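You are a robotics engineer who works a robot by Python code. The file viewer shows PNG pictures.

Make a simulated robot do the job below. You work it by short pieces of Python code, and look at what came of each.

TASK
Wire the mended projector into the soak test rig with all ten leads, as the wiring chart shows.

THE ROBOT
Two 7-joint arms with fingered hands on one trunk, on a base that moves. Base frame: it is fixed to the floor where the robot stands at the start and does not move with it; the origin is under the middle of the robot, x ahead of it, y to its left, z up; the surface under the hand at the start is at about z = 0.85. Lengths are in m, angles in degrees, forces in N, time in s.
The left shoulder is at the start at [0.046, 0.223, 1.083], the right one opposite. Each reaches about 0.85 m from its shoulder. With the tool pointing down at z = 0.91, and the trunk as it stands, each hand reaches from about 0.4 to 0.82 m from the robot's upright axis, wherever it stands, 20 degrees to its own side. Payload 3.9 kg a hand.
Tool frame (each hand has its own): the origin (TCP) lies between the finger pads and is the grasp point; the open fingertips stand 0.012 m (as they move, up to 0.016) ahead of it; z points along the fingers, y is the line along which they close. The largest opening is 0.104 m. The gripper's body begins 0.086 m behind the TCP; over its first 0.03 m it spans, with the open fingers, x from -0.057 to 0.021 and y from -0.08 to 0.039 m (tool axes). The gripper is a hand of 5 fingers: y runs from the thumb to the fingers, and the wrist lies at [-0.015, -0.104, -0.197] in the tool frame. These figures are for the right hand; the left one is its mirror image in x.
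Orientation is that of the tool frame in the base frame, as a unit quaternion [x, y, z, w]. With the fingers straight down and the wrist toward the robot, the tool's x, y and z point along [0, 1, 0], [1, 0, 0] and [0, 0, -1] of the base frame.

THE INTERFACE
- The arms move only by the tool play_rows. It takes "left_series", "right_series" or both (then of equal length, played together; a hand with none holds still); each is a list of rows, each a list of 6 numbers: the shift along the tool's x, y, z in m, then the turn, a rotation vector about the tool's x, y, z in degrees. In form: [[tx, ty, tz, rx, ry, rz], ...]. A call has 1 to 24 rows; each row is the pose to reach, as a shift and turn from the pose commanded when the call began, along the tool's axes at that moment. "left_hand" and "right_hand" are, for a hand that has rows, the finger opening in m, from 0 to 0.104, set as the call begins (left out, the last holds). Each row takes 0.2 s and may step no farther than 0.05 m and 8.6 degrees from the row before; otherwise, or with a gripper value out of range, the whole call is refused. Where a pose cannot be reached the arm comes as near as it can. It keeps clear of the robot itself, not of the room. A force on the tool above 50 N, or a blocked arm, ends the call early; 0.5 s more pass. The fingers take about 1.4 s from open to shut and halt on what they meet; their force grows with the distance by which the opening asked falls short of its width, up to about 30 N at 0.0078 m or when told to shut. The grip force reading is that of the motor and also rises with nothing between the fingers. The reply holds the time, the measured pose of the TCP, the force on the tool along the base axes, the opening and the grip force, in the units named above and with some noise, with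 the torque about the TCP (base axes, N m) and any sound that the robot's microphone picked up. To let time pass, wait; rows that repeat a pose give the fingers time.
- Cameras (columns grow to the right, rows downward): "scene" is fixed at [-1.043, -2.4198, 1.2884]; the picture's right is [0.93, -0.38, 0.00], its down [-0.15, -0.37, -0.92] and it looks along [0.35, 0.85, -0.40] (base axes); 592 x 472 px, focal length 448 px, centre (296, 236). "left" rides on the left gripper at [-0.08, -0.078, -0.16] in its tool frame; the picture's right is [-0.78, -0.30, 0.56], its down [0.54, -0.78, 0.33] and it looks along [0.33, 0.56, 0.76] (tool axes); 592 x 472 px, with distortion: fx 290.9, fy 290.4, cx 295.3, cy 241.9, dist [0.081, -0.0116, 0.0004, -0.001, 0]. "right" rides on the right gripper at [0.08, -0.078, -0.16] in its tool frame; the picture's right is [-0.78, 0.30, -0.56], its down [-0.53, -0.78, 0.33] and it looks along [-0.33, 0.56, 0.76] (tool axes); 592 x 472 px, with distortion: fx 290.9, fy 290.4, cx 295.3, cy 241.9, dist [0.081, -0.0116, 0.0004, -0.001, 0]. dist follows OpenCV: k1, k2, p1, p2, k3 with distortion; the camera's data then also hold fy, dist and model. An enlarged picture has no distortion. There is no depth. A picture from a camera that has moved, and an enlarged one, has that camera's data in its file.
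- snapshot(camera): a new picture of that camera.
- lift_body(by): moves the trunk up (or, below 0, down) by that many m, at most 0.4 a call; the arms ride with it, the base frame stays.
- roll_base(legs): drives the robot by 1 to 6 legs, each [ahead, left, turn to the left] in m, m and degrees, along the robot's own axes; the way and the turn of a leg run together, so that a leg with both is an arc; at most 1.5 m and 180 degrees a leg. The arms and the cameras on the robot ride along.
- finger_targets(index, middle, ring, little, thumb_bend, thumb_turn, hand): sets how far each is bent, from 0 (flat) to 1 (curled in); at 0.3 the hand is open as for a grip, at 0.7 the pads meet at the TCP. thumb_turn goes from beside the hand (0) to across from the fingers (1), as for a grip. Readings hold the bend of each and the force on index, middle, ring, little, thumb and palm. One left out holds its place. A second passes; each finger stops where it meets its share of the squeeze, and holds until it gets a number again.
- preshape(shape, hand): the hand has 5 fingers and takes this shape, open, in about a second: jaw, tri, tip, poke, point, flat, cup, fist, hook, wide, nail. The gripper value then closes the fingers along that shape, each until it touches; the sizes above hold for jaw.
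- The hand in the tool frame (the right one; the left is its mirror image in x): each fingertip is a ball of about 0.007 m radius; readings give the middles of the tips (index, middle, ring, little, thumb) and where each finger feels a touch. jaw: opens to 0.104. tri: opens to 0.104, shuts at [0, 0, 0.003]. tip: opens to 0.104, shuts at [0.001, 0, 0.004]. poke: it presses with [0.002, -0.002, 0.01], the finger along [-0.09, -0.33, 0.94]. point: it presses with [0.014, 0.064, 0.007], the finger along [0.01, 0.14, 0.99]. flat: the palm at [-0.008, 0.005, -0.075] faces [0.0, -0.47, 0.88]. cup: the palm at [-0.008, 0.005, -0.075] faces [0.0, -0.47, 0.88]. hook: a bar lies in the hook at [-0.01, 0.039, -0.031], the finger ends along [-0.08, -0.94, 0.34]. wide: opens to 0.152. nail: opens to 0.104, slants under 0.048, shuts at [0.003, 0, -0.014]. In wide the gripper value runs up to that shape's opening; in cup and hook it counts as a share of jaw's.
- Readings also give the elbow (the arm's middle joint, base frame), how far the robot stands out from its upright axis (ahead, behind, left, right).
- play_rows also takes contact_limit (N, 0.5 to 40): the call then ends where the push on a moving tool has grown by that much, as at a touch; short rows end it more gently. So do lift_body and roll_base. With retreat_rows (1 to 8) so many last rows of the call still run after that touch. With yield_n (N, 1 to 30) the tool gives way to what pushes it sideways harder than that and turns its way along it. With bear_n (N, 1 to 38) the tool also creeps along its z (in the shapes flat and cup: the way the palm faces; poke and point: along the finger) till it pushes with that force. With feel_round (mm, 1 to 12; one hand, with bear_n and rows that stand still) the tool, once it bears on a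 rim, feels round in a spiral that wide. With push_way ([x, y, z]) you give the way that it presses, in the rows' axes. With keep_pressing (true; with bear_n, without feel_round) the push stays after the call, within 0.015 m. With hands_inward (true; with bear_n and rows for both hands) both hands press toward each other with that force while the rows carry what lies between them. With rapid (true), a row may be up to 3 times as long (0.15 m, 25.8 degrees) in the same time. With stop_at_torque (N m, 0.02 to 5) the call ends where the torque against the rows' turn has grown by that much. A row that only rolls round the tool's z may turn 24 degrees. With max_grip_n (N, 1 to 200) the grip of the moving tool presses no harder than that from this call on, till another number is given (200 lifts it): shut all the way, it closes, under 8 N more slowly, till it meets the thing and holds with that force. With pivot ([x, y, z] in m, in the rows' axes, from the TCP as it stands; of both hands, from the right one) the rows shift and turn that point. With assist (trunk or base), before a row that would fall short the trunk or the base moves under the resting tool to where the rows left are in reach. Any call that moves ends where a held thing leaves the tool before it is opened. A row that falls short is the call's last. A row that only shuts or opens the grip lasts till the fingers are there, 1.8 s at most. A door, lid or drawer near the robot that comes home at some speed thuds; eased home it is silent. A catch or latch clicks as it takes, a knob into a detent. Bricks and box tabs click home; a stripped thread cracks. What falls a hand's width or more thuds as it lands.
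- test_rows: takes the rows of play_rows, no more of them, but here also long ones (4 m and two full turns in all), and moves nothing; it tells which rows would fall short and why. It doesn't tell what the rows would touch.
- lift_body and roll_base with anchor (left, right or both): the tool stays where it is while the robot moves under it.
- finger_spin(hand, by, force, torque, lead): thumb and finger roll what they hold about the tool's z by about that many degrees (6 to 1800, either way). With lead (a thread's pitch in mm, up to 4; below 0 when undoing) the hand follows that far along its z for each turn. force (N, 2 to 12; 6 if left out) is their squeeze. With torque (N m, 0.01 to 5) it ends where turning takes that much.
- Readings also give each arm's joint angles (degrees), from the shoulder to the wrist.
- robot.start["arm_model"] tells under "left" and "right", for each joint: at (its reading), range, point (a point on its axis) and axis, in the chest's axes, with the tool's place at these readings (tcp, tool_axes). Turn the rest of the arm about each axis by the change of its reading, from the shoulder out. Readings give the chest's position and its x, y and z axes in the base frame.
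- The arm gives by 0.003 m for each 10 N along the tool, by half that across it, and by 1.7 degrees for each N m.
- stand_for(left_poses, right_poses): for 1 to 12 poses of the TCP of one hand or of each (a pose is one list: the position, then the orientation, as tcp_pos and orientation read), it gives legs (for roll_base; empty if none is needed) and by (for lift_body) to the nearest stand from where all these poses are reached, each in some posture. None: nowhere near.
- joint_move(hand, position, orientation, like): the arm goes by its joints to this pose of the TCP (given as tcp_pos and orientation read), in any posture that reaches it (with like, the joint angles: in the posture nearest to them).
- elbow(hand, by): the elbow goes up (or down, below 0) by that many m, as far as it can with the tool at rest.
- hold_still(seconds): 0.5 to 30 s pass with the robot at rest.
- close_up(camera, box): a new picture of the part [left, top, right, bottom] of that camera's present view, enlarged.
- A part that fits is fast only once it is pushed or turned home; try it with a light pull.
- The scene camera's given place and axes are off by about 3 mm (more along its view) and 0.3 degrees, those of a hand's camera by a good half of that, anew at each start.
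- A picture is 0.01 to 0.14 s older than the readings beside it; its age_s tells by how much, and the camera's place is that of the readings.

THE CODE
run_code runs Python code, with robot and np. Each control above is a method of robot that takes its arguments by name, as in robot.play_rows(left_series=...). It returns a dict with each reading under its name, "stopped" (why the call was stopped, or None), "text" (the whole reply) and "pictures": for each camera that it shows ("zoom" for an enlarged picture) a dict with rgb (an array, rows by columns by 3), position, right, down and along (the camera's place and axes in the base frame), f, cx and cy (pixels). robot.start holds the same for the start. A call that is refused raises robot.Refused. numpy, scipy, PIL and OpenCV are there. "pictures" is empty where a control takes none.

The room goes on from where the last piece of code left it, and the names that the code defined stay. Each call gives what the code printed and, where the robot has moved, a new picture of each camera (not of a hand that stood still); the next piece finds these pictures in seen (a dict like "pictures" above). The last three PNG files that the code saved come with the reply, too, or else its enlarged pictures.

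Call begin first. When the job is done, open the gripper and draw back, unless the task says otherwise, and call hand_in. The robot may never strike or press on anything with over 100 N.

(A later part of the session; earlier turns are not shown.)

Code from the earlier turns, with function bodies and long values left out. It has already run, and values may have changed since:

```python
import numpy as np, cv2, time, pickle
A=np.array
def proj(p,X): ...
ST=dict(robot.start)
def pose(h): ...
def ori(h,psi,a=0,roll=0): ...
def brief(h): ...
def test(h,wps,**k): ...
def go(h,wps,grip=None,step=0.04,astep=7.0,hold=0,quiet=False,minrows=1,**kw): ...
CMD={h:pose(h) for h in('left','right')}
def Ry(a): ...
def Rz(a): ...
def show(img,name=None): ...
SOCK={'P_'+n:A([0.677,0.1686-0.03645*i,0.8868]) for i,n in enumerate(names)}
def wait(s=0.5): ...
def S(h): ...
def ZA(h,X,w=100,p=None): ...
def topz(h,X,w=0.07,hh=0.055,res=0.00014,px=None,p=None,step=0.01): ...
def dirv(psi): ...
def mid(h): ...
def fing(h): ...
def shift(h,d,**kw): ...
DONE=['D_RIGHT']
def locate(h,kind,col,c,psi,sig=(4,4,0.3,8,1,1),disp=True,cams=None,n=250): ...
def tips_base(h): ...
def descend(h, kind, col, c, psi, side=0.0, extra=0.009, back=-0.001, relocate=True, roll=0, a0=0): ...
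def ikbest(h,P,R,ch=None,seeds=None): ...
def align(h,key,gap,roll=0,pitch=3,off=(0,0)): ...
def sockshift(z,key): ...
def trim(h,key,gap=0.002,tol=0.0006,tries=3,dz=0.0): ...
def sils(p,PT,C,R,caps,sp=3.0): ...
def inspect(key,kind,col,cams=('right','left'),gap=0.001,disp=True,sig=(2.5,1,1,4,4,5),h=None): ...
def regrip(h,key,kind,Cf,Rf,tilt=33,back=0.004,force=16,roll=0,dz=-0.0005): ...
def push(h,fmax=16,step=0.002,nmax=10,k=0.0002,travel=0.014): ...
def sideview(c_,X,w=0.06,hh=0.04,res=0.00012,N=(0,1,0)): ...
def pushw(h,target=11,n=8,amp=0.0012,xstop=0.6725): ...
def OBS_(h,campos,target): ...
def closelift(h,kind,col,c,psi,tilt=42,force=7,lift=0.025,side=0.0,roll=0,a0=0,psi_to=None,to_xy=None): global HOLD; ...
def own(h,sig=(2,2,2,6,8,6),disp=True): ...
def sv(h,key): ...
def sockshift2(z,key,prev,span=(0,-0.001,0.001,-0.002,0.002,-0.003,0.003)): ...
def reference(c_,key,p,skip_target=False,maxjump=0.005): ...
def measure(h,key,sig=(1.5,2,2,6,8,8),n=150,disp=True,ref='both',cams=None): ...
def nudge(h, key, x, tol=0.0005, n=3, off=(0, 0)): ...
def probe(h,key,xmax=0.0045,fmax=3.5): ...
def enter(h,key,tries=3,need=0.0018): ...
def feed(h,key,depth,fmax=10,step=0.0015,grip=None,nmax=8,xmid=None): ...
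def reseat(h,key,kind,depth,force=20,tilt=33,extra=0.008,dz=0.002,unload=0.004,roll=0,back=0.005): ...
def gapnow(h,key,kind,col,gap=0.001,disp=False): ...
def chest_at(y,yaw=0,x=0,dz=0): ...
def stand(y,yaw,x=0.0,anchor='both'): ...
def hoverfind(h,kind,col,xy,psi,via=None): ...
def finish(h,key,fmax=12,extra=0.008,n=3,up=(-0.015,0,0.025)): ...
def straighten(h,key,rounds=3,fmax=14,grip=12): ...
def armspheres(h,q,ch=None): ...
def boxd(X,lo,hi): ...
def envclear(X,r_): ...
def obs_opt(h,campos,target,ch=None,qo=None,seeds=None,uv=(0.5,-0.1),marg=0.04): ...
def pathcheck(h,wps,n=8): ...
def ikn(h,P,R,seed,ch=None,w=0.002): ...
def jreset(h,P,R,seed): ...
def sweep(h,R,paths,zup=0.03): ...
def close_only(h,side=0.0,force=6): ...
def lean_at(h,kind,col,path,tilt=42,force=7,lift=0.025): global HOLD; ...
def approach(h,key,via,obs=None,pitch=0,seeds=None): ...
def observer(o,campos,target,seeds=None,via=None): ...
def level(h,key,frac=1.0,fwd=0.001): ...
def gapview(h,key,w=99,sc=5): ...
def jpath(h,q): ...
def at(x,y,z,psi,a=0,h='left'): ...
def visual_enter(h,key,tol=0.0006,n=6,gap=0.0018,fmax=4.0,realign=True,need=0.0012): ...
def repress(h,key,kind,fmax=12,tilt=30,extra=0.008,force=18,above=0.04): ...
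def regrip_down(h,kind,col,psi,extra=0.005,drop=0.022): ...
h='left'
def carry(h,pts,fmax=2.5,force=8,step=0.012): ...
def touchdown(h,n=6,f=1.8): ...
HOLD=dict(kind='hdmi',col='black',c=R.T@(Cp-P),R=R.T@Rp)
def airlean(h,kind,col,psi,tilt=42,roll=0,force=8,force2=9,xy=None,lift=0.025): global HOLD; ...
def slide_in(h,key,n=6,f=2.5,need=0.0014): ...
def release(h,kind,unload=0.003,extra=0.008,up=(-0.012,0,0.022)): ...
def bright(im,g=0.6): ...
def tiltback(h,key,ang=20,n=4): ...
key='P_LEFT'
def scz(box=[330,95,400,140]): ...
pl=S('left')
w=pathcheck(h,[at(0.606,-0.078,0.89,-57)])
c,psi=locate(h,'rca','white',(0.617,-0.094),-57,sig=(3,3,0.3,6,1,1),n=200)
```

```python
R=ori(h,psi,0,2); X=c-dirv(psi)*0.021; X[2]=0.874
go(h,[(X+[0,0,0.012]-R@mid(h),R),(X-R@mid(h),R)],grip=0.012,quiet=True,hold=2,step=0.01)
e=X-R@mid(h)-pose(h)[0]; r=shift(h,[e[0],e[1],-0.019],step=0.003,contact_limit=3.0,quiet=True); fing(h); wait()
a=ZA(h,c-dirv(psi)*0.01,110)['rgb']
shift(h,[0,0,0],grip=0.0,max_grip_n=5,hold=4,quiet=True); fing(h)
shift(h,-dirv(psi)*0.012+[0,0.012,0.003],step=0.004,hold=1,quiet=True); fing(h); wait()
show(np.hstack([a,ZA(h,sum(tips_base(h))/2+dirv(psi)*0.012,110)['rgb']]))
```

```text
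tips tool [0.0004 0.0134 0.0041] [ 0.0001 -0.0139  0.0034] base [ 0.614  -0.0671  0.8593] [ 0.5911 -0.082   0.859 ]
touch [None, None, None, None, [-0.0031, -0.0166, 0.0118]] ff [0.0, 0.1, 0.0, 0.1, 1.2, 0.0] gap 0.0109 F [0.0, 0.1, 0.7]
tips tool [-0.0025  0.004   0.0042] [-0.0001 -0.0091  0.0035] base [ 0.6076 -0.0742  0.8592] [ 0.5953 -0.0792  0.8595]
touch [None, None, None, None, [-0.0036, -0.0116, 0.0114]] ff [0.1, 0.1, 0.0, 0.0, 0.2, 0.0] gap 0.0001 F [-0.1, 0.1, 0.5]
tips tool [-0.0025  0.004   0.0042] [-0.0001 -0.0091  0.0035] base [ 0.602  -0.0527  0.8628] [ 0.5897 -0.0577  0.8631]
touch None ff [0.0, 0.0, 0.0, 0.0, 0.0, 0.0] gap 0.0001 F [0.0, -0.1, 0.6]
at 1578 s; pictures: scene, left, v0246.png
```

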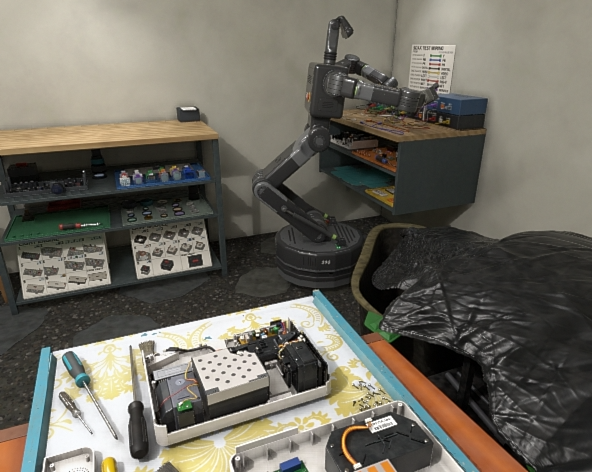

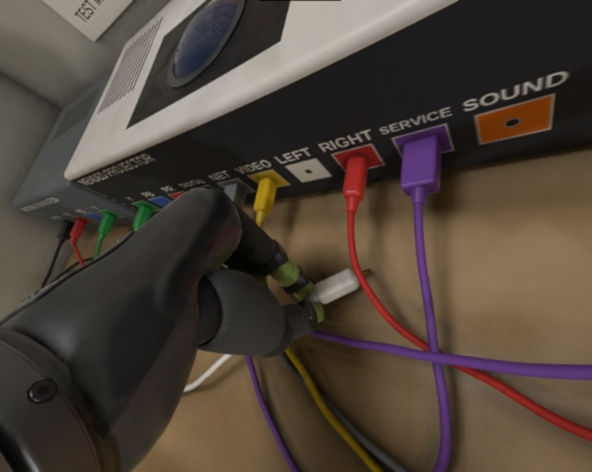

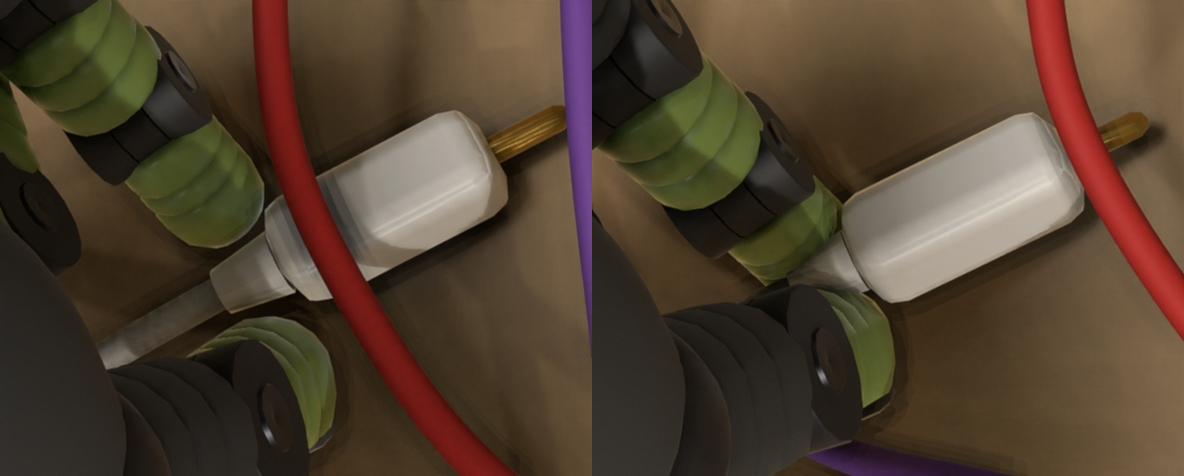

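```python
shift(h,[0.012,0.017,0.0],step=0.004,hold=1,quiet=True); 
r=shift(h,[0,0,-0.006],step=0.002,contact_limit=2.0,quiet=True)
shift(h,[0,0,0.0005],grip=0.016,hold=4,quiet=True); X=sum(tips_base(h))/2
shift(h,[0,0,0.03],step=0.01,quiet=True); wait(1.0)
c,psi=locate(h,'rca','white',X+dirv(psi)*0.021,psi,sig=(6,6,0.3,10,1,1),n=300)
```

```text
plug at [ 0.6022 -0.0734  0.8571] [-61.6   0.3   0.5] 44.4
at 1585 s; pictures: scene, left, v0247.png
```

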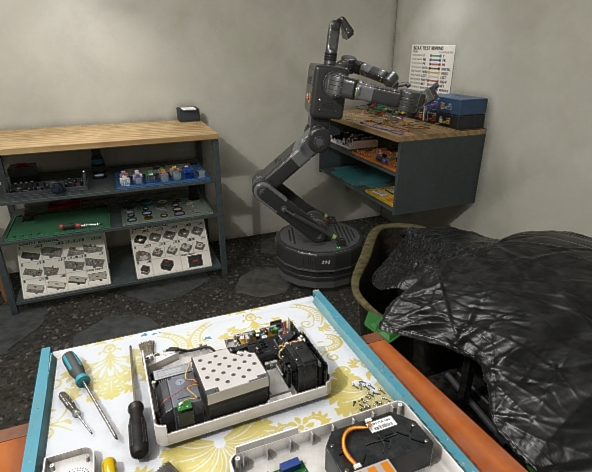

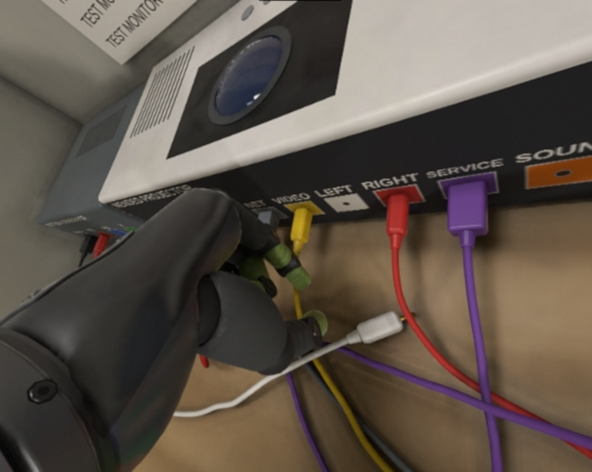

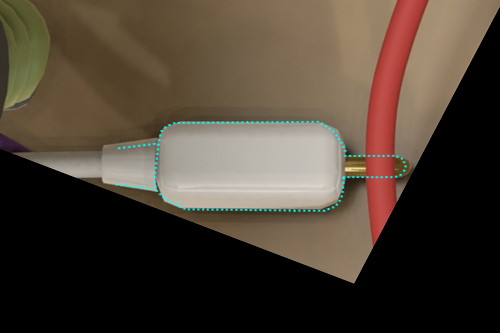

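```python
c,psi,ok=descend(h,'rca','white',c,psi,side=0.001,extra=0.005,back=0.002,roll=2); print(ok); fing(h)
touchdown(h,n=4,f=2.0); wait(); a=ZA(h,c,110)['rgb']
zi,zt=[t[2] for t in tips_base(h)]; assert max(zi,zt)<0.8605
shift(h,[0,0,0],grip=0.0,max_grip_n=6,hold=4,quiet=True); fing(h)
shift(h,-dirv(psi)*0.012+[0.003,0.003,0.004],step=0.004,hold=1,quiet=True); fing(h); wait()
show(np.hstack([a,ZA(h,sum(tips_base(h))/2,110)['rgb']]))
```

```text
plug at [ 0.6015 -0.0745  0.8568] [-64.4  -0.2   0.3] 16.7
down: index z 0.8600 thumb z 0.8592 [None, None, None, None, [-0.0029, -0.0203, 0.0124]] xy err [-1.0493 -0.1388]
True
tips tool [-0.0013  0.0149  0.0033] [ 0.0002 -0.0167  0.0031] base [ 0.6172 -0.0659  0.86  ] [ 0.5881 -0.0784  0.8592]
touch [None, None, None, None, [-0.0029, -0.0203, 0.0124]] ff [0.1, 0.0, 0.1, 0.0, 2.5, 0.1] gap 0.0163 F [0.3, 0.2, 2.5]
touchdown (array([ 0.6171, -0.0654,  0.8601]), array([ 0.588 , -0.0779,  0.8593])) [-0.4, -0.4, 2.9] [0.0, 0.0, 0.1, 0.1, 3.0, 0.0]
tips tool [-0.0016  0.0083  0.0034] [ 0.0002 -0.0144  0.0033] base [ 0.6112 -0.0687  0.8594] [ 0.5899 -0.0769  0.8588]
touch [[-0.0018, 0.0037, 0.0038], None, None, None, [-0.0008, -0.0108, 0.006]] ff [5.8, 0.0, 0.1, 0.0, 8.9, 0.0] gap 0.0079 F [0.0, 0.0, 3.0]
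tips tool [-0.0016  0.0083  0.0034] [ 0.0002 -0.0144  0.0033] base [ 0.6104 -0.0555  0.8624] [ 0.5892 -0.0638  0.8617]
touch [[-0.0021, 0.0043, 0.004], None, None, None, [-0.0002, -0.0076, 0.0029]] ff [6.0, 0.0, 0.1, 0.0, 6.3, 0.1] gap 0.0078 F [0.0, -0.8, 0.2]
at 1595 s; pictures: scene, left, v0248.png
```

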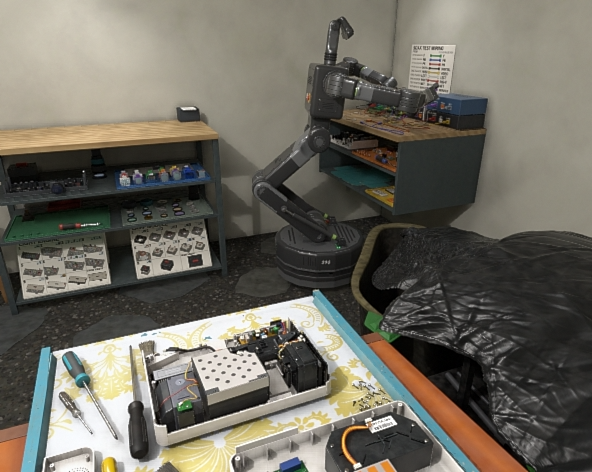

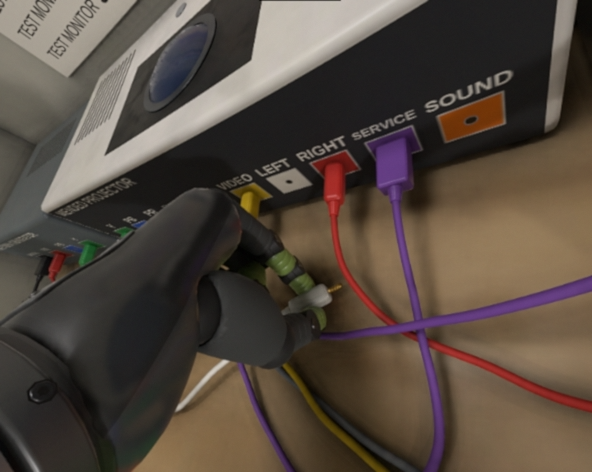

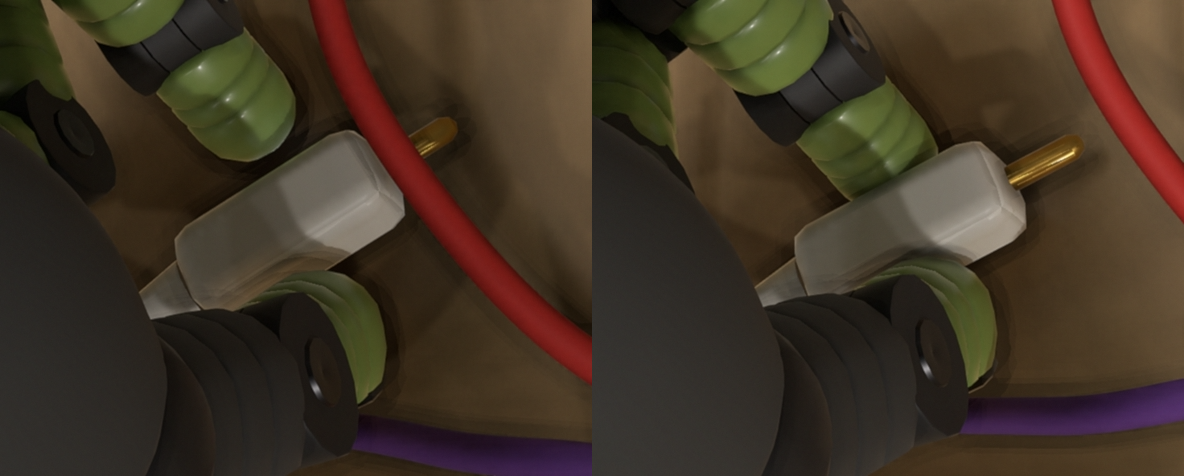

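```python
def sep(h): t=ST[h+'_fingertips']; return round(float(np.linalg.norm(A(t[0])-A(t[4])))*1000,1)
def airlean(h,kind,col,psi,xy,tilt=44,roll=0,force=7,force2=8,zlow=0.8625,lift=0.022,via=[]):
    global HOLD
    m=mid(h); P=lambda x,y,z,a,ps=psi:(A([x,y,z])-ori(h,ps,a,roll)@m,ori(h,ps,a,roll))
    wp=[P(p[0],p[1],p[2],0,p[3]) for p in via]+[P(xy[0],xy[1],0.880,a) for a in (0,tilt/2,tilt)]
    t=test(h,wp).split('\n')[0]; assert 'every' in t,t
    go(h,wp,astep=5,step=0.012,quiet=True,hold=1,grip=0.0,max_grip_n=force); print('tilted: sep',sep(h))
    dz=zlow-(sum(tips_base(h))/2)[2]
    r=shift(h,[0,0,dz],step=0.003,contact_limit=2.5,quiet=True); print('pressed',bool(r['stopped']),tips_base(h),'sep',sep(h))
    P_,R=pose(h); Rp=Rz(psi)@Ry(-16); Cp=P_+R@mid(h)+Rp@A([0.002,0,-0.001]); HOLD=dict(kind=kind,col=col,c=R.T@(Cp-P_),R=R.T@Rp)
    shift(h,[0,0,lift],grip=0.0,max_grip_n=force2,step=0.008,hold=1,quiet=True); print('lifted: sep',sep(h),ST[h+'_finger forces'])
airlean(h,'rca','white',0,(0.628,-0.051),via=[(0.612,-0.05,0.875,-45)]); wait(); own(h,sig=(2,2,2,6,10,6))
```

```text
tilted: sep 21.8
pressed False (array([ 0.6296, -0.04  ,  0.8632]), array([ 0.6274, -0.0617,  0.8629])) sep 21.8
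lifted: sep 21.8 [7.9, 0.1, 0.0, 0.0, 7.9, 0.1]
in hand: pinch in plug frame mm [-1.7  0.6  1.7] ypr [-1.9 21.2  8.9] rel tilt 22.7 53.9
at 1603 s; pictures: scene, left, v0249.png
```

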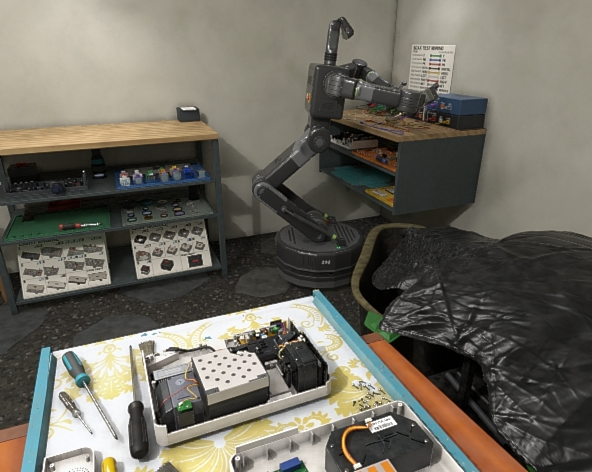

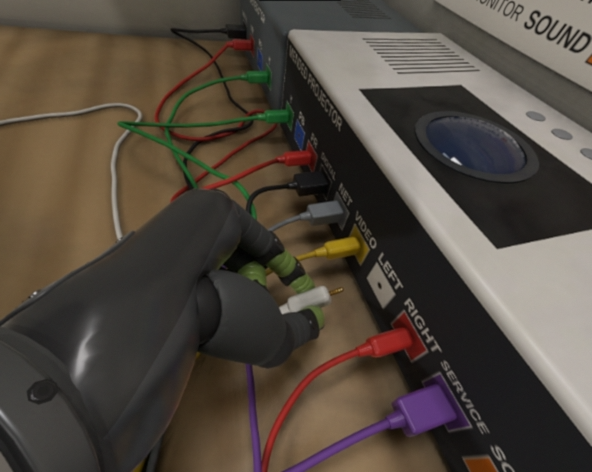

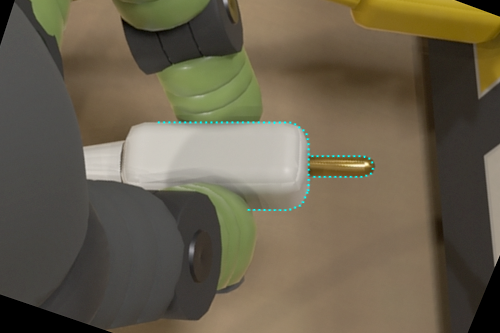

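```python
approach(h,key,via=[],obs=None,pitch=3); print(sep(h))
ok=visual_enter(h,key,realign=False,n=4)
if not ok: ok=slide_in(h,key); show(HOLD['img'])
print(ok,sep(h),np.degrees(np.arcsin(pose(h)[1][0,2])))
```

```text
left P=[ 0.6382 -0.0483  0.8886] F=[0.4, -0.5, 0.2] gap=0.0053 gf=8.2 q=[110.0, 48.5, -113.5, 95.9, -111.8, 95.7, -15.3]
tips tool [-0.0015  0.0086  0.0045] [ 0.0011 -0.0131  0.0028] base [ 0.6411 -0.0402  0.8838] [ 0.6386 -0.0617  0.8875]
touch [[-0.0012, 0.0052, 0.0036], None, None, None, [0.0002, -0.0068, 0.0032]] ff [7.9, 0.0, 0.0, 0.1, 7.8, 0.1] gap 0.0053 F [0.4, -0.5, 0.2]
tip-sock [-19.35  -0.87   2.82] ypr [-0.9  6.3 -1.5] score 95 moved [-1.  -0.5 -0.7] shifts [[0.9, -0.7, -0.0], [1.2, -2.1, -2.2]]
servo err mm [-0.59  0.04  1.79] F [0.7, 0.7, 0.2]
left keeps old shift
tip-sock [-8.23  0.45  1.87] ypr [-0.1  3.5 -1.3] score 87 moved [ 1.3  0.5 -0.2] shifts [[0.9, -0.7, -0.0], [1.2, -2.1, -2.2]]
21.9
left keeps old shift
tip-sock [-8.33  0.44  1.89] ypr [-0.1  3.5 -1.4] score 90 moved [-0.1 -0.   0. ] shifts [[0.9, -0.7, -0.0], [1.2, -2.1, -2.2]]
left keeps old shift
tip-sock [-1.43  0.09 -0.6 ] ypr [-0.1  3.4 -5. ] score 86 moved [ 0.3  0.8 -0.6] shifts [[0.9, -0.7, -0.0], [1.3, -2.2, -2.3]]
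  probe [ 1.3  0.4 -0.6] F [-1.   0.7 -0.1]
  probe [ 1.7  1.6 -1. ] F [-1.1  0.7 -0.8]
  probe [ 1.6  0.5 -1.1] F [-2.2  0.5  0.1]
  probe [ 3.2  0.2 -0.5] F [-3.8  0.6  0.5]
  probe [ 5.5  0.1 -0.6] F [-4.2  0.9 -0.3]
left keeps old shift
tip-sock [ 3.64  0.5  -0.27] ypr [-0.3  2.9 -5.8] score 54 moved [-1.8  0.5  0.5] shifts [[0.9, -0.7, -0.0], [1.3, -2.2, -2.3]]
True 21.0 19.59109994491927
at 1612 s; pictures: scene, left, v0250.png, v0251.png
```

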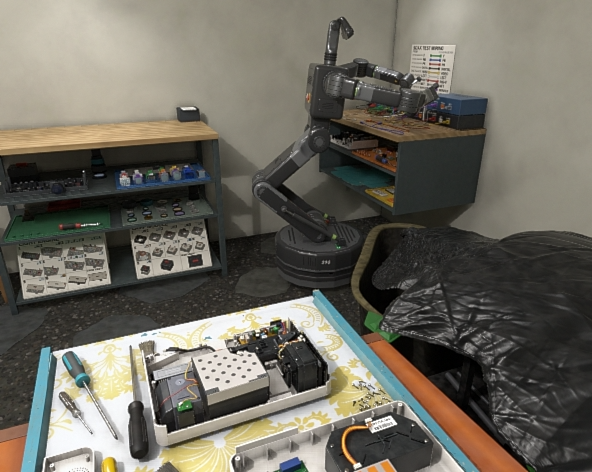

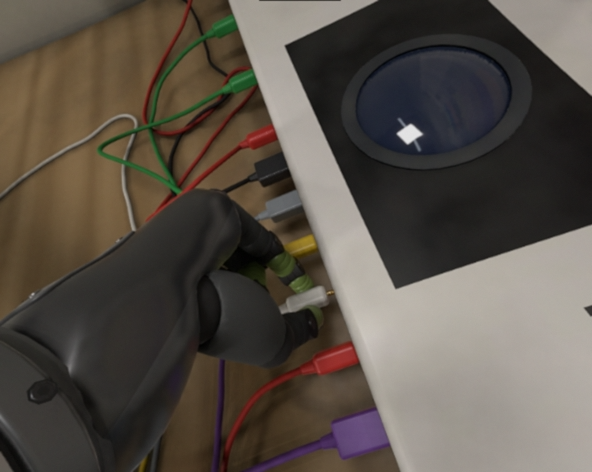

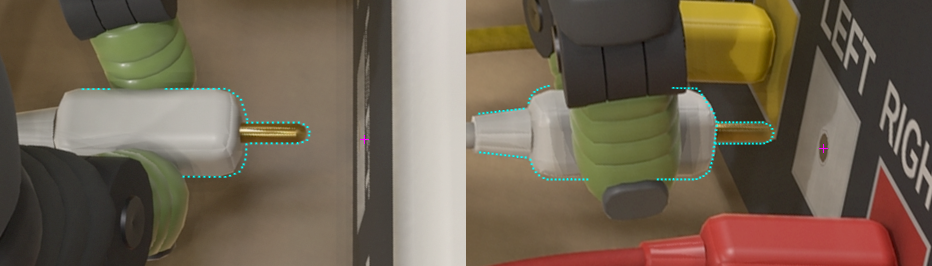

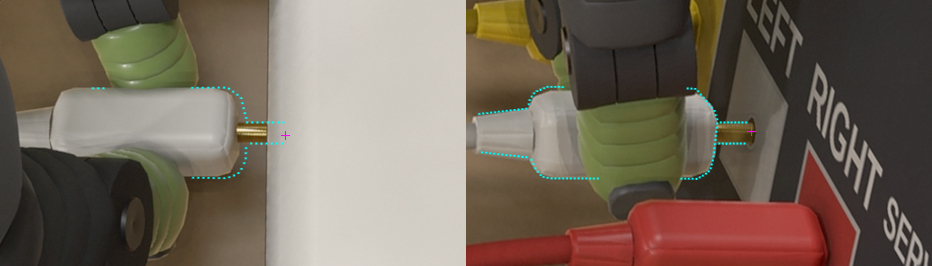

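```python
tiltback(h,key,10,n=2)
feed(h,key,0.0115,grip=11,fmax=11); measure(h,key,sig=(2,1,1,3,4,4),disp=False)
ok=straighten(h,key,rounds=2); print(ok); show(HOLD['img']); fing(h)
```

```text
tilt 24.1 [-3.5, 0.7, -0.6] [8.8, 0.1, 0.1, 0.1, 7.9, 0.0]
  tilt 29.2 [-3.4, 1.3, -1.8] [8.9, 0.1, 0.0, 0.0, 7.7, 0.0]
left keeps old shift
tip-sock [ 4.15  1.16 -0.67] ypr [ 1.   2.5 -9.1] score 86 moved [ 0.5  0.1 -0.2] shifts [[0.9, -0.7, -0.0], [1.2, -2.1, -2.2]]
  feed [4.1 3.2 1.2] F [-4.7  1.8 -0.7] ff 11.4 [] 
  feed [ 5.6  1.6 -1. ] F [-7.6  2.1 -1. ] ff 11.7 [] 
  feed [ 6.9  1.7 -0.8] F [-9.6  2.2 -1.7] ff 11.8 [] 
  feed [ 6.1  2.4 -0.1] F [-11.4   1.8  -1.1] ff 12.1 [] 
left keeps old shift
tip-sock [ 4.88  1.74 -0.69] ypr [-0.3  5.  -5.9] score 71 moved [-1.1 -0.1 -1.6] shifts [[0.9, -0.7, -0.0], [1.8, -1.6, -1.2]]
  str [ 0.5 -0.1  2. ] dx 3.9 [-7.5, 3.2, -2.2]
  push dx 4.3 [-10.8, 2.2, -2.9]
  push dx 8.7 [-6.7, 3.2, 1.3]
left keeps old shift
tip-sock [ 9.77  0.37 -0.49] ypr [ 1.3 -0.7 -6. ] score 40 moved [-3.9 -0.8  0.4] shifts [[0.9, -0.7, -0.0], [1.8, -1.7, -1.2]]
True
tips tool [-0.0011  0.0085  0.0054] [ 0.0033 -0.0118  0.0035] base [ 0.6742 -0.0417  0.8825] [ 0.67  -0.062  0.885]
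touch [[-0.0009, 0.0051, 0.0055], None, None, None, [0.0024, -0.0057, 0.0029]] ff [14.1, 0.0, 0.1, 0.1, 11.0, 0.0] gap 0.0029 F [-6.7, 3.2, 1.3]
at 1619 s; pictures: scene, left, v0252.png, v0253.png
```

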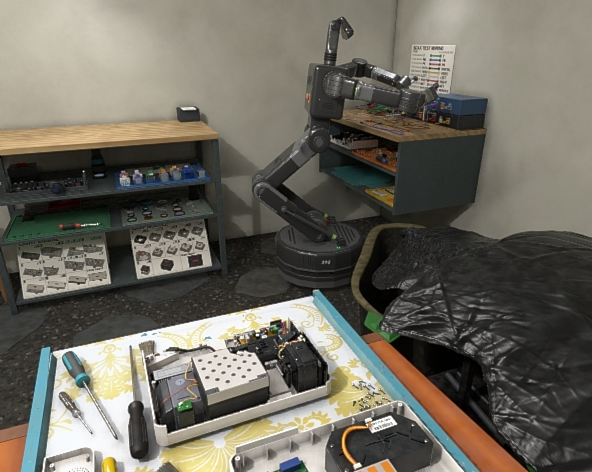

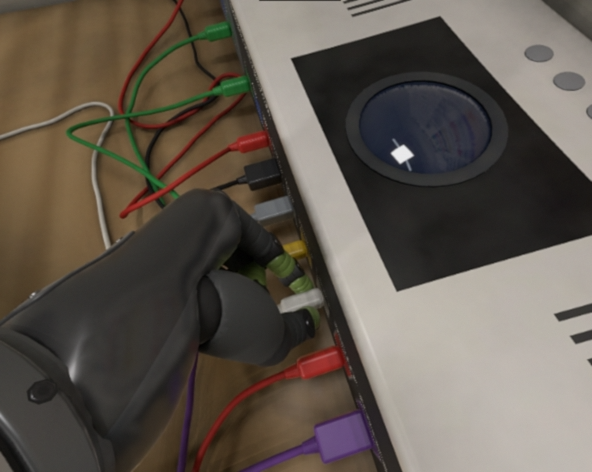

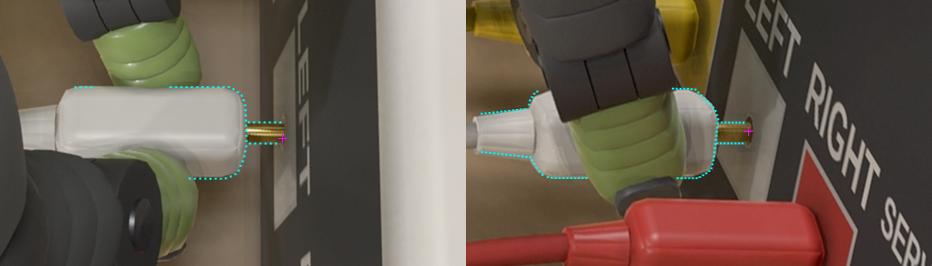

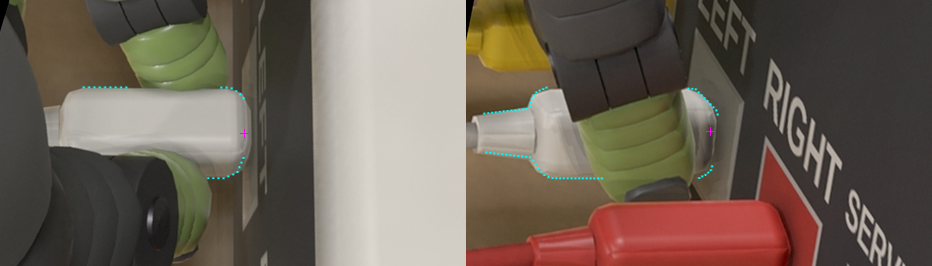

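```python
release(h,'rca',unload=0.003,extra=0.006,up=(-0.008,0,0.028)); DONE.append(key)
go(h,[(A([0.654,-0.04,0.93]),ori(h,0,21))],astep=4,quiet=True,hold=1); wait()
show(np.hstack([gapview('left',k,sc=3) for k in ('P_VIDEO','P_LEFT','P_RIGHT')]))
```

```text
F before opening [-1.9, 4.5, -0.3]
  still touching [1.7, 0.0, 0.1, 0.0, 0.1, 0.0]
  still touching [1.5, 0.0, 0.0, 0.0, 0.0, 0.0]
P_VIDEO cam [ 0.6708 -0.1159  1.1053] px/mm in crop 21.4
P_LEFT cam [ 0.6708 -0.1159  1.1053] px/mm in crop 22.7
P_RIGHT cam [ 0.6708 -0.1159  1.1053] px/mm in crop 23.7
at 1627 s; pictures: scene, left, v0254.png
```

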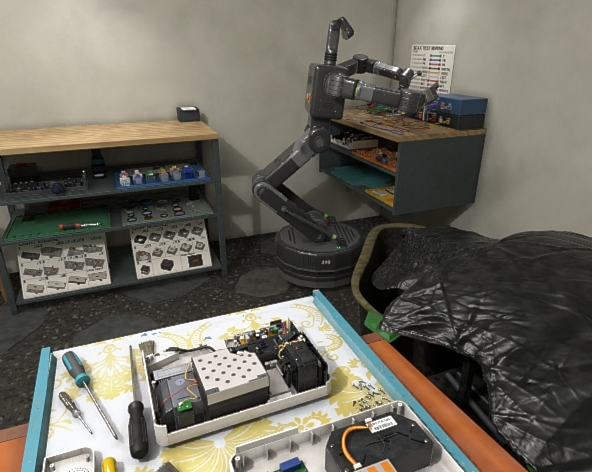

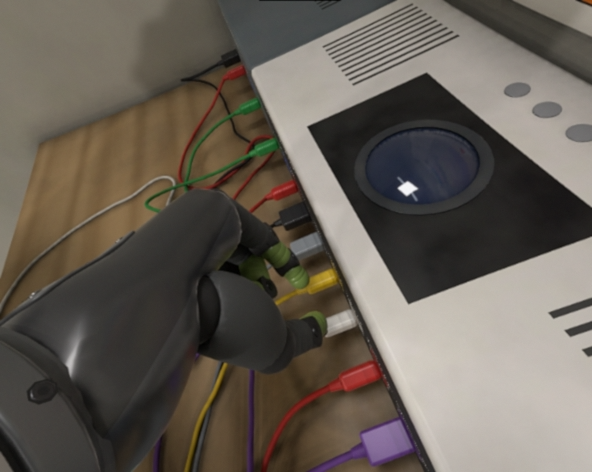

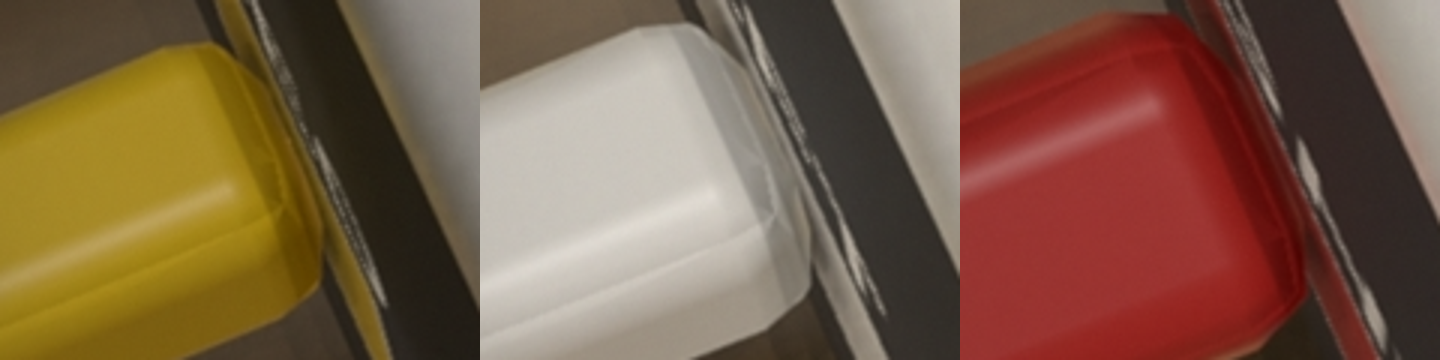

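```python
wp=[(A([0.50,-0.42,1.04]),CMD['right'][1])]; w=pathcheck('right',wp); assert w[0]>0 and 'every' in test('right',wp).split('\n')[0]
go('right',wp,quiet=True)
wp=[at(0.58,0.0,0.95,-10,10),at(0.50,0.06,0.95,-35,0)]; assert 'every' in test(h,wp).split('\n')[0]
go(h,wp,quiet=True)
stand(-0.24,15); print(brief('left')); print(brief('right'))
via=[at(0.38,0.05,0.92,-65,0)]
w=pathcheck(h,via+[at(0.327,0.025,0.89,-72)]); assert w[1]>0.01
c,psi=hoverfind(h,'rca','white',(0.327,0.025),-72,via=via); print(ST['left_elbow'])
```

```text
path: env 0.038 other 0.137 ikerr 0.0 end q [  92.   29.  -78.   60.  -39.   82. -116.]
base None [-0.0046, -0.2414, 15.5] [0.607, 0.404, 0.435, 0.605]
elbows [0.2074, 0.1942, 1.1935] [0.2336, -0.7452, 1.0967]
left P=[0.4975 0.0643 0.9523] F=[0.5, -1.0, -0.5] gap=0.0186 gf=0.0 q=[113.8, 28.9, -107.1, 96.1, -111.2, 90.2, -73.7]
right P=[ 0.5014 -0.4144  1.0402] F=[0.5, 0.4, -0.1] gap=0.0219 gf=0.0 q=[80.3, 83.2, -71.5, 94.4, -34.2, 69.7, -112.1]
path: env -0.007 other 0.315 ikerr 0.0 end q [ 112.   52. -113.  140. -128.   78.  -83.]
left P=[0.3269 0.0317 0.8924] F=[0.0, -0.5, -0.2] gap=0.0213 gf=0.0 q=[113.6, 53.7, -112.8, 140.9, -128.0, 78.0, -84.0]
plug at [0.327  0.0291 0.8569] [-70.   -0.1   0.3] -12.2
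[0.0986, 0.2816, 1.1597]
at 1639 s; pictures: scene, right, left, v0255.png
```

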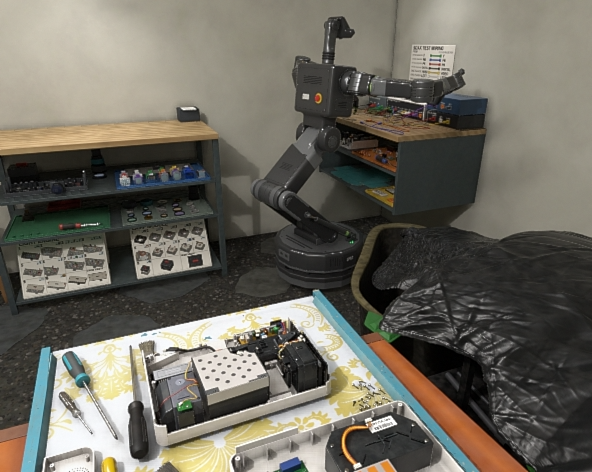

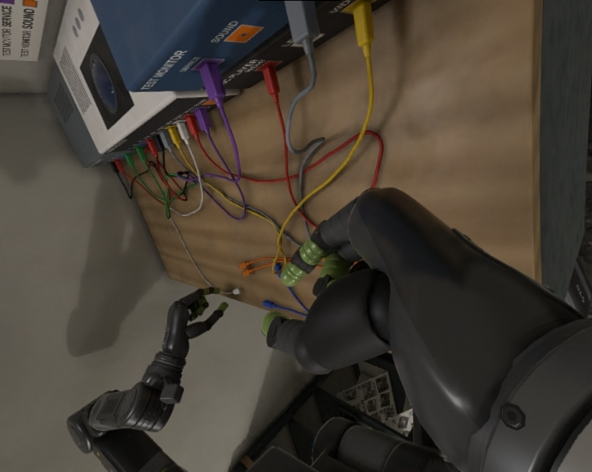

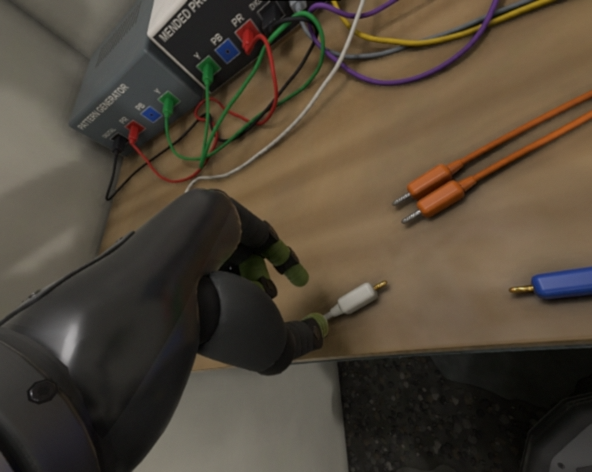

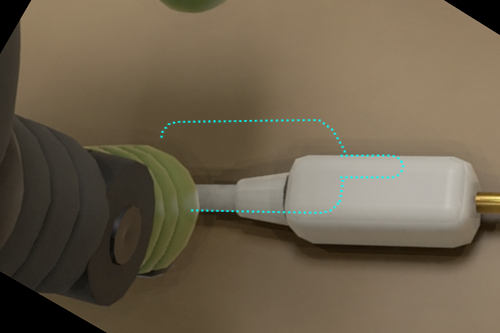

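```python
c,psi=locate(h,'rca','white',(0.3288,0.0095),-71,sig=(3,3,0.3,6,1,1),n=200)
assert np.linalg.norm(c[:2]-[0.3288,0.0095])<0.005
print(test(h,[at(c[0],c[1],0.858,psi)]).split('\n')[0])
c,psi,ok=descend(h,'rca','white',c,psi,side=0.0,extra=0.007,back=0.003,roll=2); print(ok); fing(h)
assert ok
touchdown(h,n=4,f=2.0)
shift(h,[0,0,0],grip=0.0,max_grip_n=6,hold=4,quiet=True); fing(h)
shift(h,[0,0,0.025],grip=0.0,max_grip_n=7,step=0.008,hold=1,quiet=True); print(sep(h))
carry(h,[(0.39,0.025,0.895,-60),(0.46,0.02,0.905,-55),(0.49,-0.05,0.925,-60)],force=7); print(sep(h))
```

```text
plug at [0.3289 0.0074 0.8569] [-72.1   0.7  -0.2] 54.6
every row is in reach
plug at [0.3302 0.0075 0.857 ] [-70.2  -0.1   0.1] 36.3
down: index z 0.8597 thumb z 0.8596 None xy err [-0.569  -1.0258]
True
tips tool [-0.0012  0.0156  0.0039] [ 0.0006 -0.0173  0.0027] base [0.3455 0.016  0.8597] [0.3139 0.0067 0.8596]
touch None ff [0.0, 0.0, 0.1, 0.0, 0.0, 0.0] gap 0.0208 F [0.7, 0.8, 0.3]
touchdown (array([0.3442, 0.0158, 0.8591]), array([0.3126, 0.0065, 0.859 ])) [-0.6, 0.5, 3.0] [0.0, 0.0, 0.0, 0.0, 3.2, 0.0]
tips tool [-0.0012  0.0111  0.0046] [ 0.0001 -0.0104  0.0026] base [0.3397 0.0144 0.8579] [0.319  0.0084 0.859 ]
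touch [[-0.0011, 0.0057, 0.0038], None, None, None, [-0.0006, -0.0079, 0.0058]] ff [5.6, 0.0, 0.0, 0.1, 7.7, 0.0] gap 0.0074 F [-0.3, -0.1, 2.1]
21.6
(0.39, 0.025, 0.895, -60) [0.5, 0.8, -0.6] 7.3 0.0066 [110.5, 42.5, -107.8, 127.4, -122.8, 84.2, -76.3]
(0.46, 0.02, 0.905, -55) [-1.1, -1.1, -0.6] 7.3 0.0066 [110.9, 33.4, -107.7, 111.2, -118.7, 82.6, -78.6]
(0.49, -0.05, 0.925, -60) [0.1, -0.2, 0.3] 7.2 0.0059 [110.9, 22.2, -104.0, 103.3, -115.1, 83.1, -81.2]
22.3
at 1653 s; pictures: scene, left, v0256.png
```

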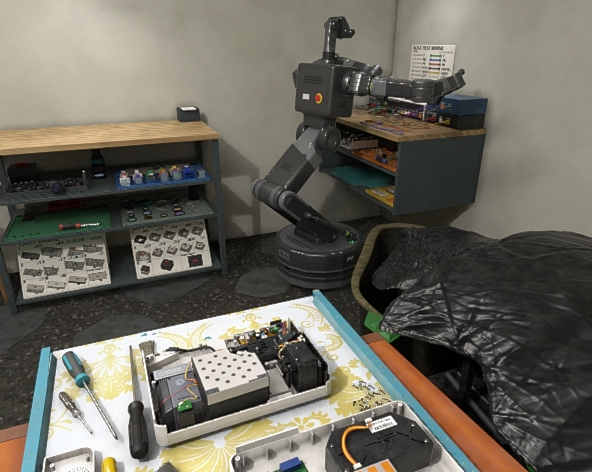

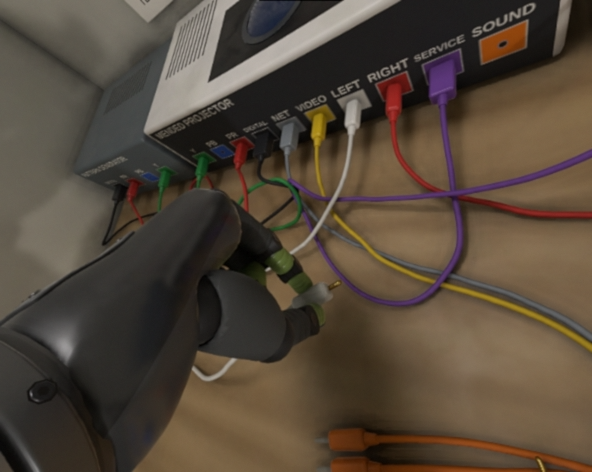

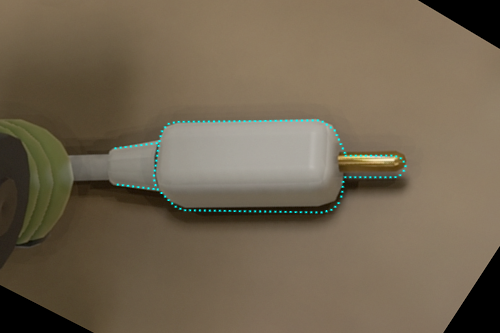

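```python
stand(-0.24,-8); 
key='D_LEFT'
wp=[(A([0.48,-0.52,1.04]),CMD['right'][1])]; w=pathcheck('right',wp); assert w[0]>0 and 'every' in test('right',wp).split('\n')[0]
go('right',wp,quiet=True)
carry(h,[(0.49,-0.12,0.935,-55)],force=7)
stand(-0.24,-35); print(brief('left')); print(brief('right'),sep(h))
P,R,q=obs_opt('right',[0.55,-0.74,1.02],SOCK[key]+[-0.02,0,0],qo=A([103,20,-117,70,-107,106,3.]),uv=(0.4,-0.1),seeds=[[93,25,-83,50,-31,84,-50]])
w=pathcheck('right',[(P,R)]); assert w[0]>0 and w[1]>0.02 and 'every' in test('right',[(P,R)]).split('\n')[0]
go('right',[(P,R)],quiet=True,hold=1); wait()
show(ZA('right',A([0.60,-0.35,0.90]),200)['rgb'])
```

```text
base None [-0.0031, -0.2373, -7.7] [0.615, 0.404, 0.546, 0.507]
elbows [0.2962, 0.2042, 1.1687] [0.2275, -0.7068, 1.0752]
path: env 0.094 other 0.222 ikerr 0.0 end q [  86.   51.  -71.   65.  -39.   91. -120.]
(0.49, -0.12, 0.935, -55) [0.3, 0.4, 0.0] 6.7 0.0052 [113.2, 38.2, -104.5, 118.9, -111.5, 99.9, -59.4]
base None [0.0033, -0.239, -27.0] [0.715, 0.403, 0.583, 0.342]
elbows [0.398, 0.1348, 1.1567] [0.199, -0.648, 1.0979]
left P=[ 0.4884 -0.1216  0.9387] F=[-0.5, -0.2, 1.0] gap=0.006 gf=6.6 q=[117.0, 66.1, -107.5, 135.6, -112.0, 108.6, -53.9]
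right P=[ 0.4797 -0.5198  1.0415] F=[-0.1, -0.5, -0.4] gap=0.0219 gf=0.0 q=[92.6, 12.3, -73.6, 28.8, -43.8, 103.4, -130.1] 22.1
q [  82.   16.  -74.   25.  -44.   91. -130.] cam [ 0.55 -0.74  1.02] img [ 0.43 -0.18] clear 0.057 other 0.140 tcp [ 0.5065 -0.5723  0.9303]
path: env 0.057 other 0.249 ikerr 0.0 end q [  82.   16.  -74.   25.  -44.   91. -130.]
at 1667 s; pictures: scene, right, left, v0257.png
```

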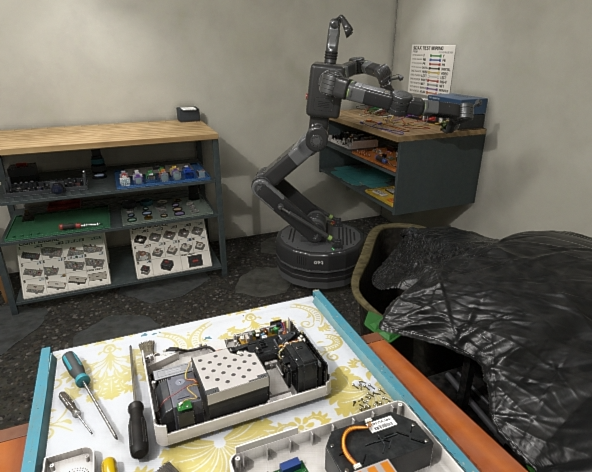

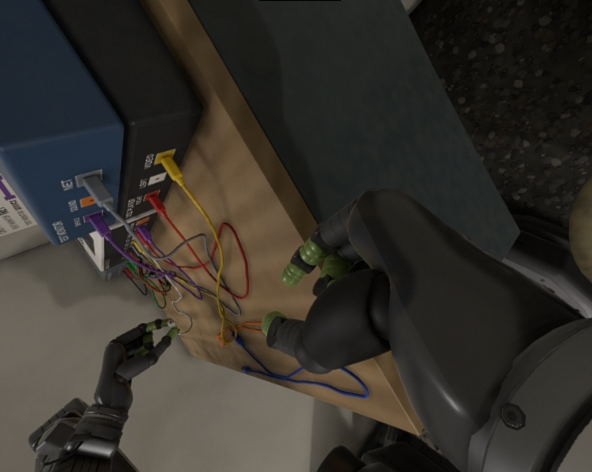

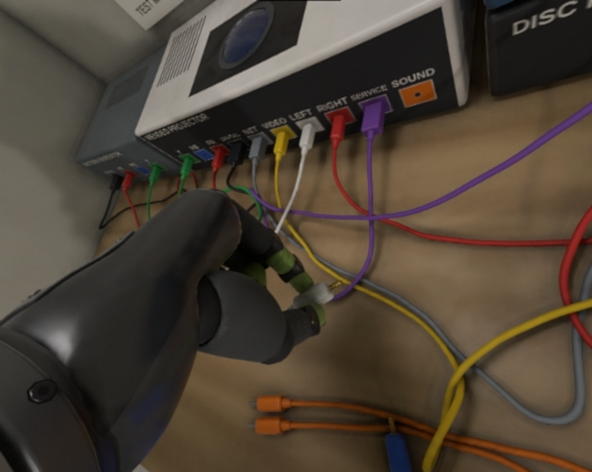

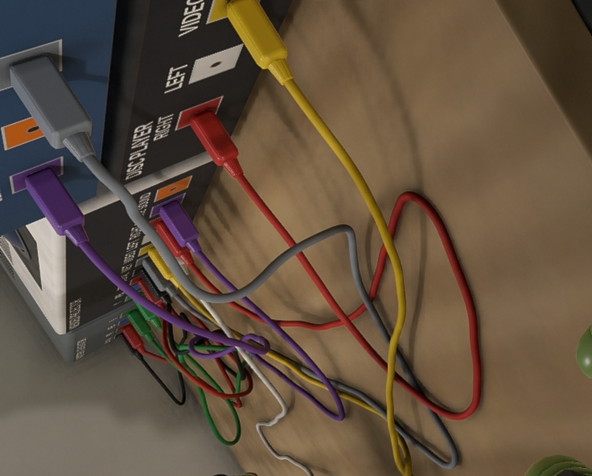

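```python
carry(h,[(0.495,-0.21,0.935,-50),(0.505,-0.29,0.935,-25)],force=7); print(sep(h)); wait()
pl=S('left'); pr=S('right')
zl=ZA('left',A([0.60,-0.35,0.90]),330,pl); zr=ZA('right',A([0.60,-0.35,0.90]),170,pr)
import cv2
def marks(z,pts):
    im=z['rgb'].copy()
    for p in pts:
        u,v=proj(z,A(p)); cv2.circle(im,(int(u),int(v)),3,(0,255,255),-1)
    return im
show(np.hstack([zl['rgb'],zr['rgb']])); print(zl['position'],zr['position'])
```

```text
(0.495, -0.21, 0.935, -50) [-0.8, 0.0, 0.4] 6.9 0.0064 [121.7, 44.1, -115.1, 123.2, -100.9, 103.9, -39.4]
(0.505, -0.29, 0.935, -25) [0.5, -0.1, 0.5] 7.0 0.0064 [121.0, 23.2, -117.9, 98.6, -81.8, 105.1, -21.6]
22.2
[ 0.5446 -0.3926  1.0964] [ 0.549  -0.7412  1.0197]
at 1673 s; pictures: scene, left, v0258.png
```

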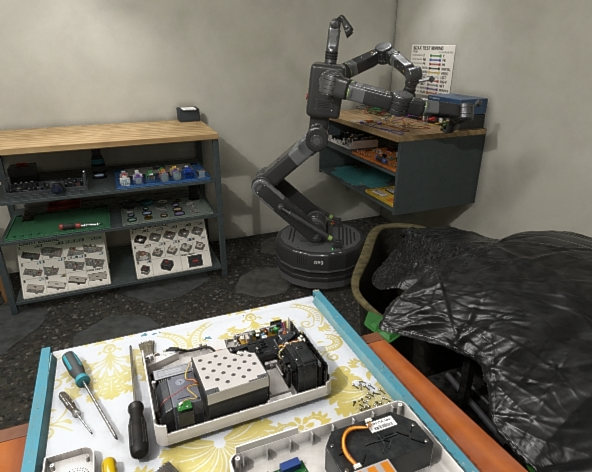

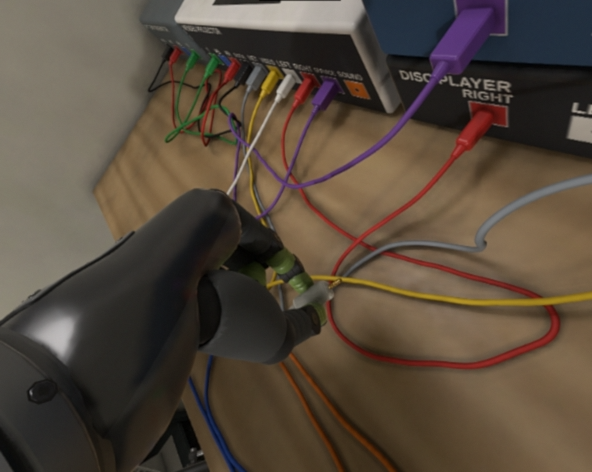

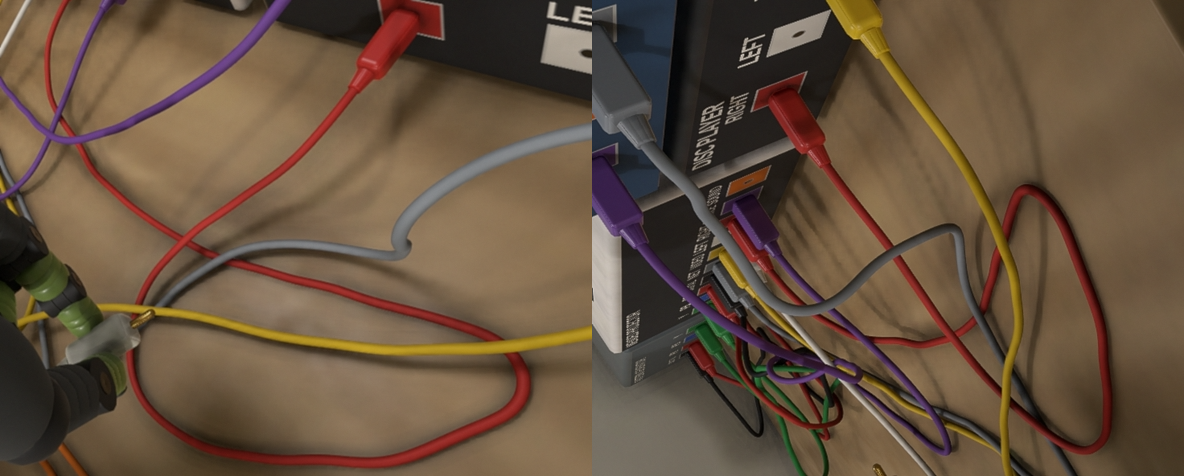

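```python
pts=[(0.53,-0.31,0.955,-10,20),(0.575,-0.33,0.965,0,38),(0.618,-0.335,0.962,0,40),(0.622,-0.34,0.92,0,42),(0.626,-0.346,0.882,0,44)]
wp=[at(*p) for p in pts]; w=pathcheck(h,wp); print(test(h,wp+[at(0.628,-0.348,0.862,0,44),at(0.668,-0.352,0.884,0,30)]))
assert w[1]>0.02
carry(h,pts[:3],force=7); print(sep(h)); wait()
show(ZA('right',A([0.61,-0.35,0.93]),170)['rgb'])
```

```text
path: env -0.018 other 0.065 ikerr 0.0 end q [ 109.    5. -130.   76. -102.   99.   19.]
every row is in reach
left fingertips at the last pose, as now bent (base frame): [[0.668, -0.342, 0.884], [0.628, -0.355, 0.934], [0.609, -0.358, 0.931], [0.597, -0.358, 0.929], [0.667, -0.364, 0.885]]
(0.53, -0.31, 0.955, -10, 20) [-0.4, -0.2, -0.5] 7.1 0.0064 [123.5, 18.3, -120.1, 97.9, -84.7, 104.3, 3.0]
(0.575, -0.33, 0.965, 0, 38) [0.0, -0.5, 0.8] 7.1 0.0063 [121.4, 10.5, -124.3, 89.0, -91.1, 106.1, 17.4]
(0.618, -0.335, 0.962, 0, 40) [0.8, 0.5, -1.3] 7.1 0.0063 [119.2, 9.7, -126.4, 81.0, -95.3, 103.5, 12.1]
22.4
at 1680 s; pictures: scene, left, v0259.png
```

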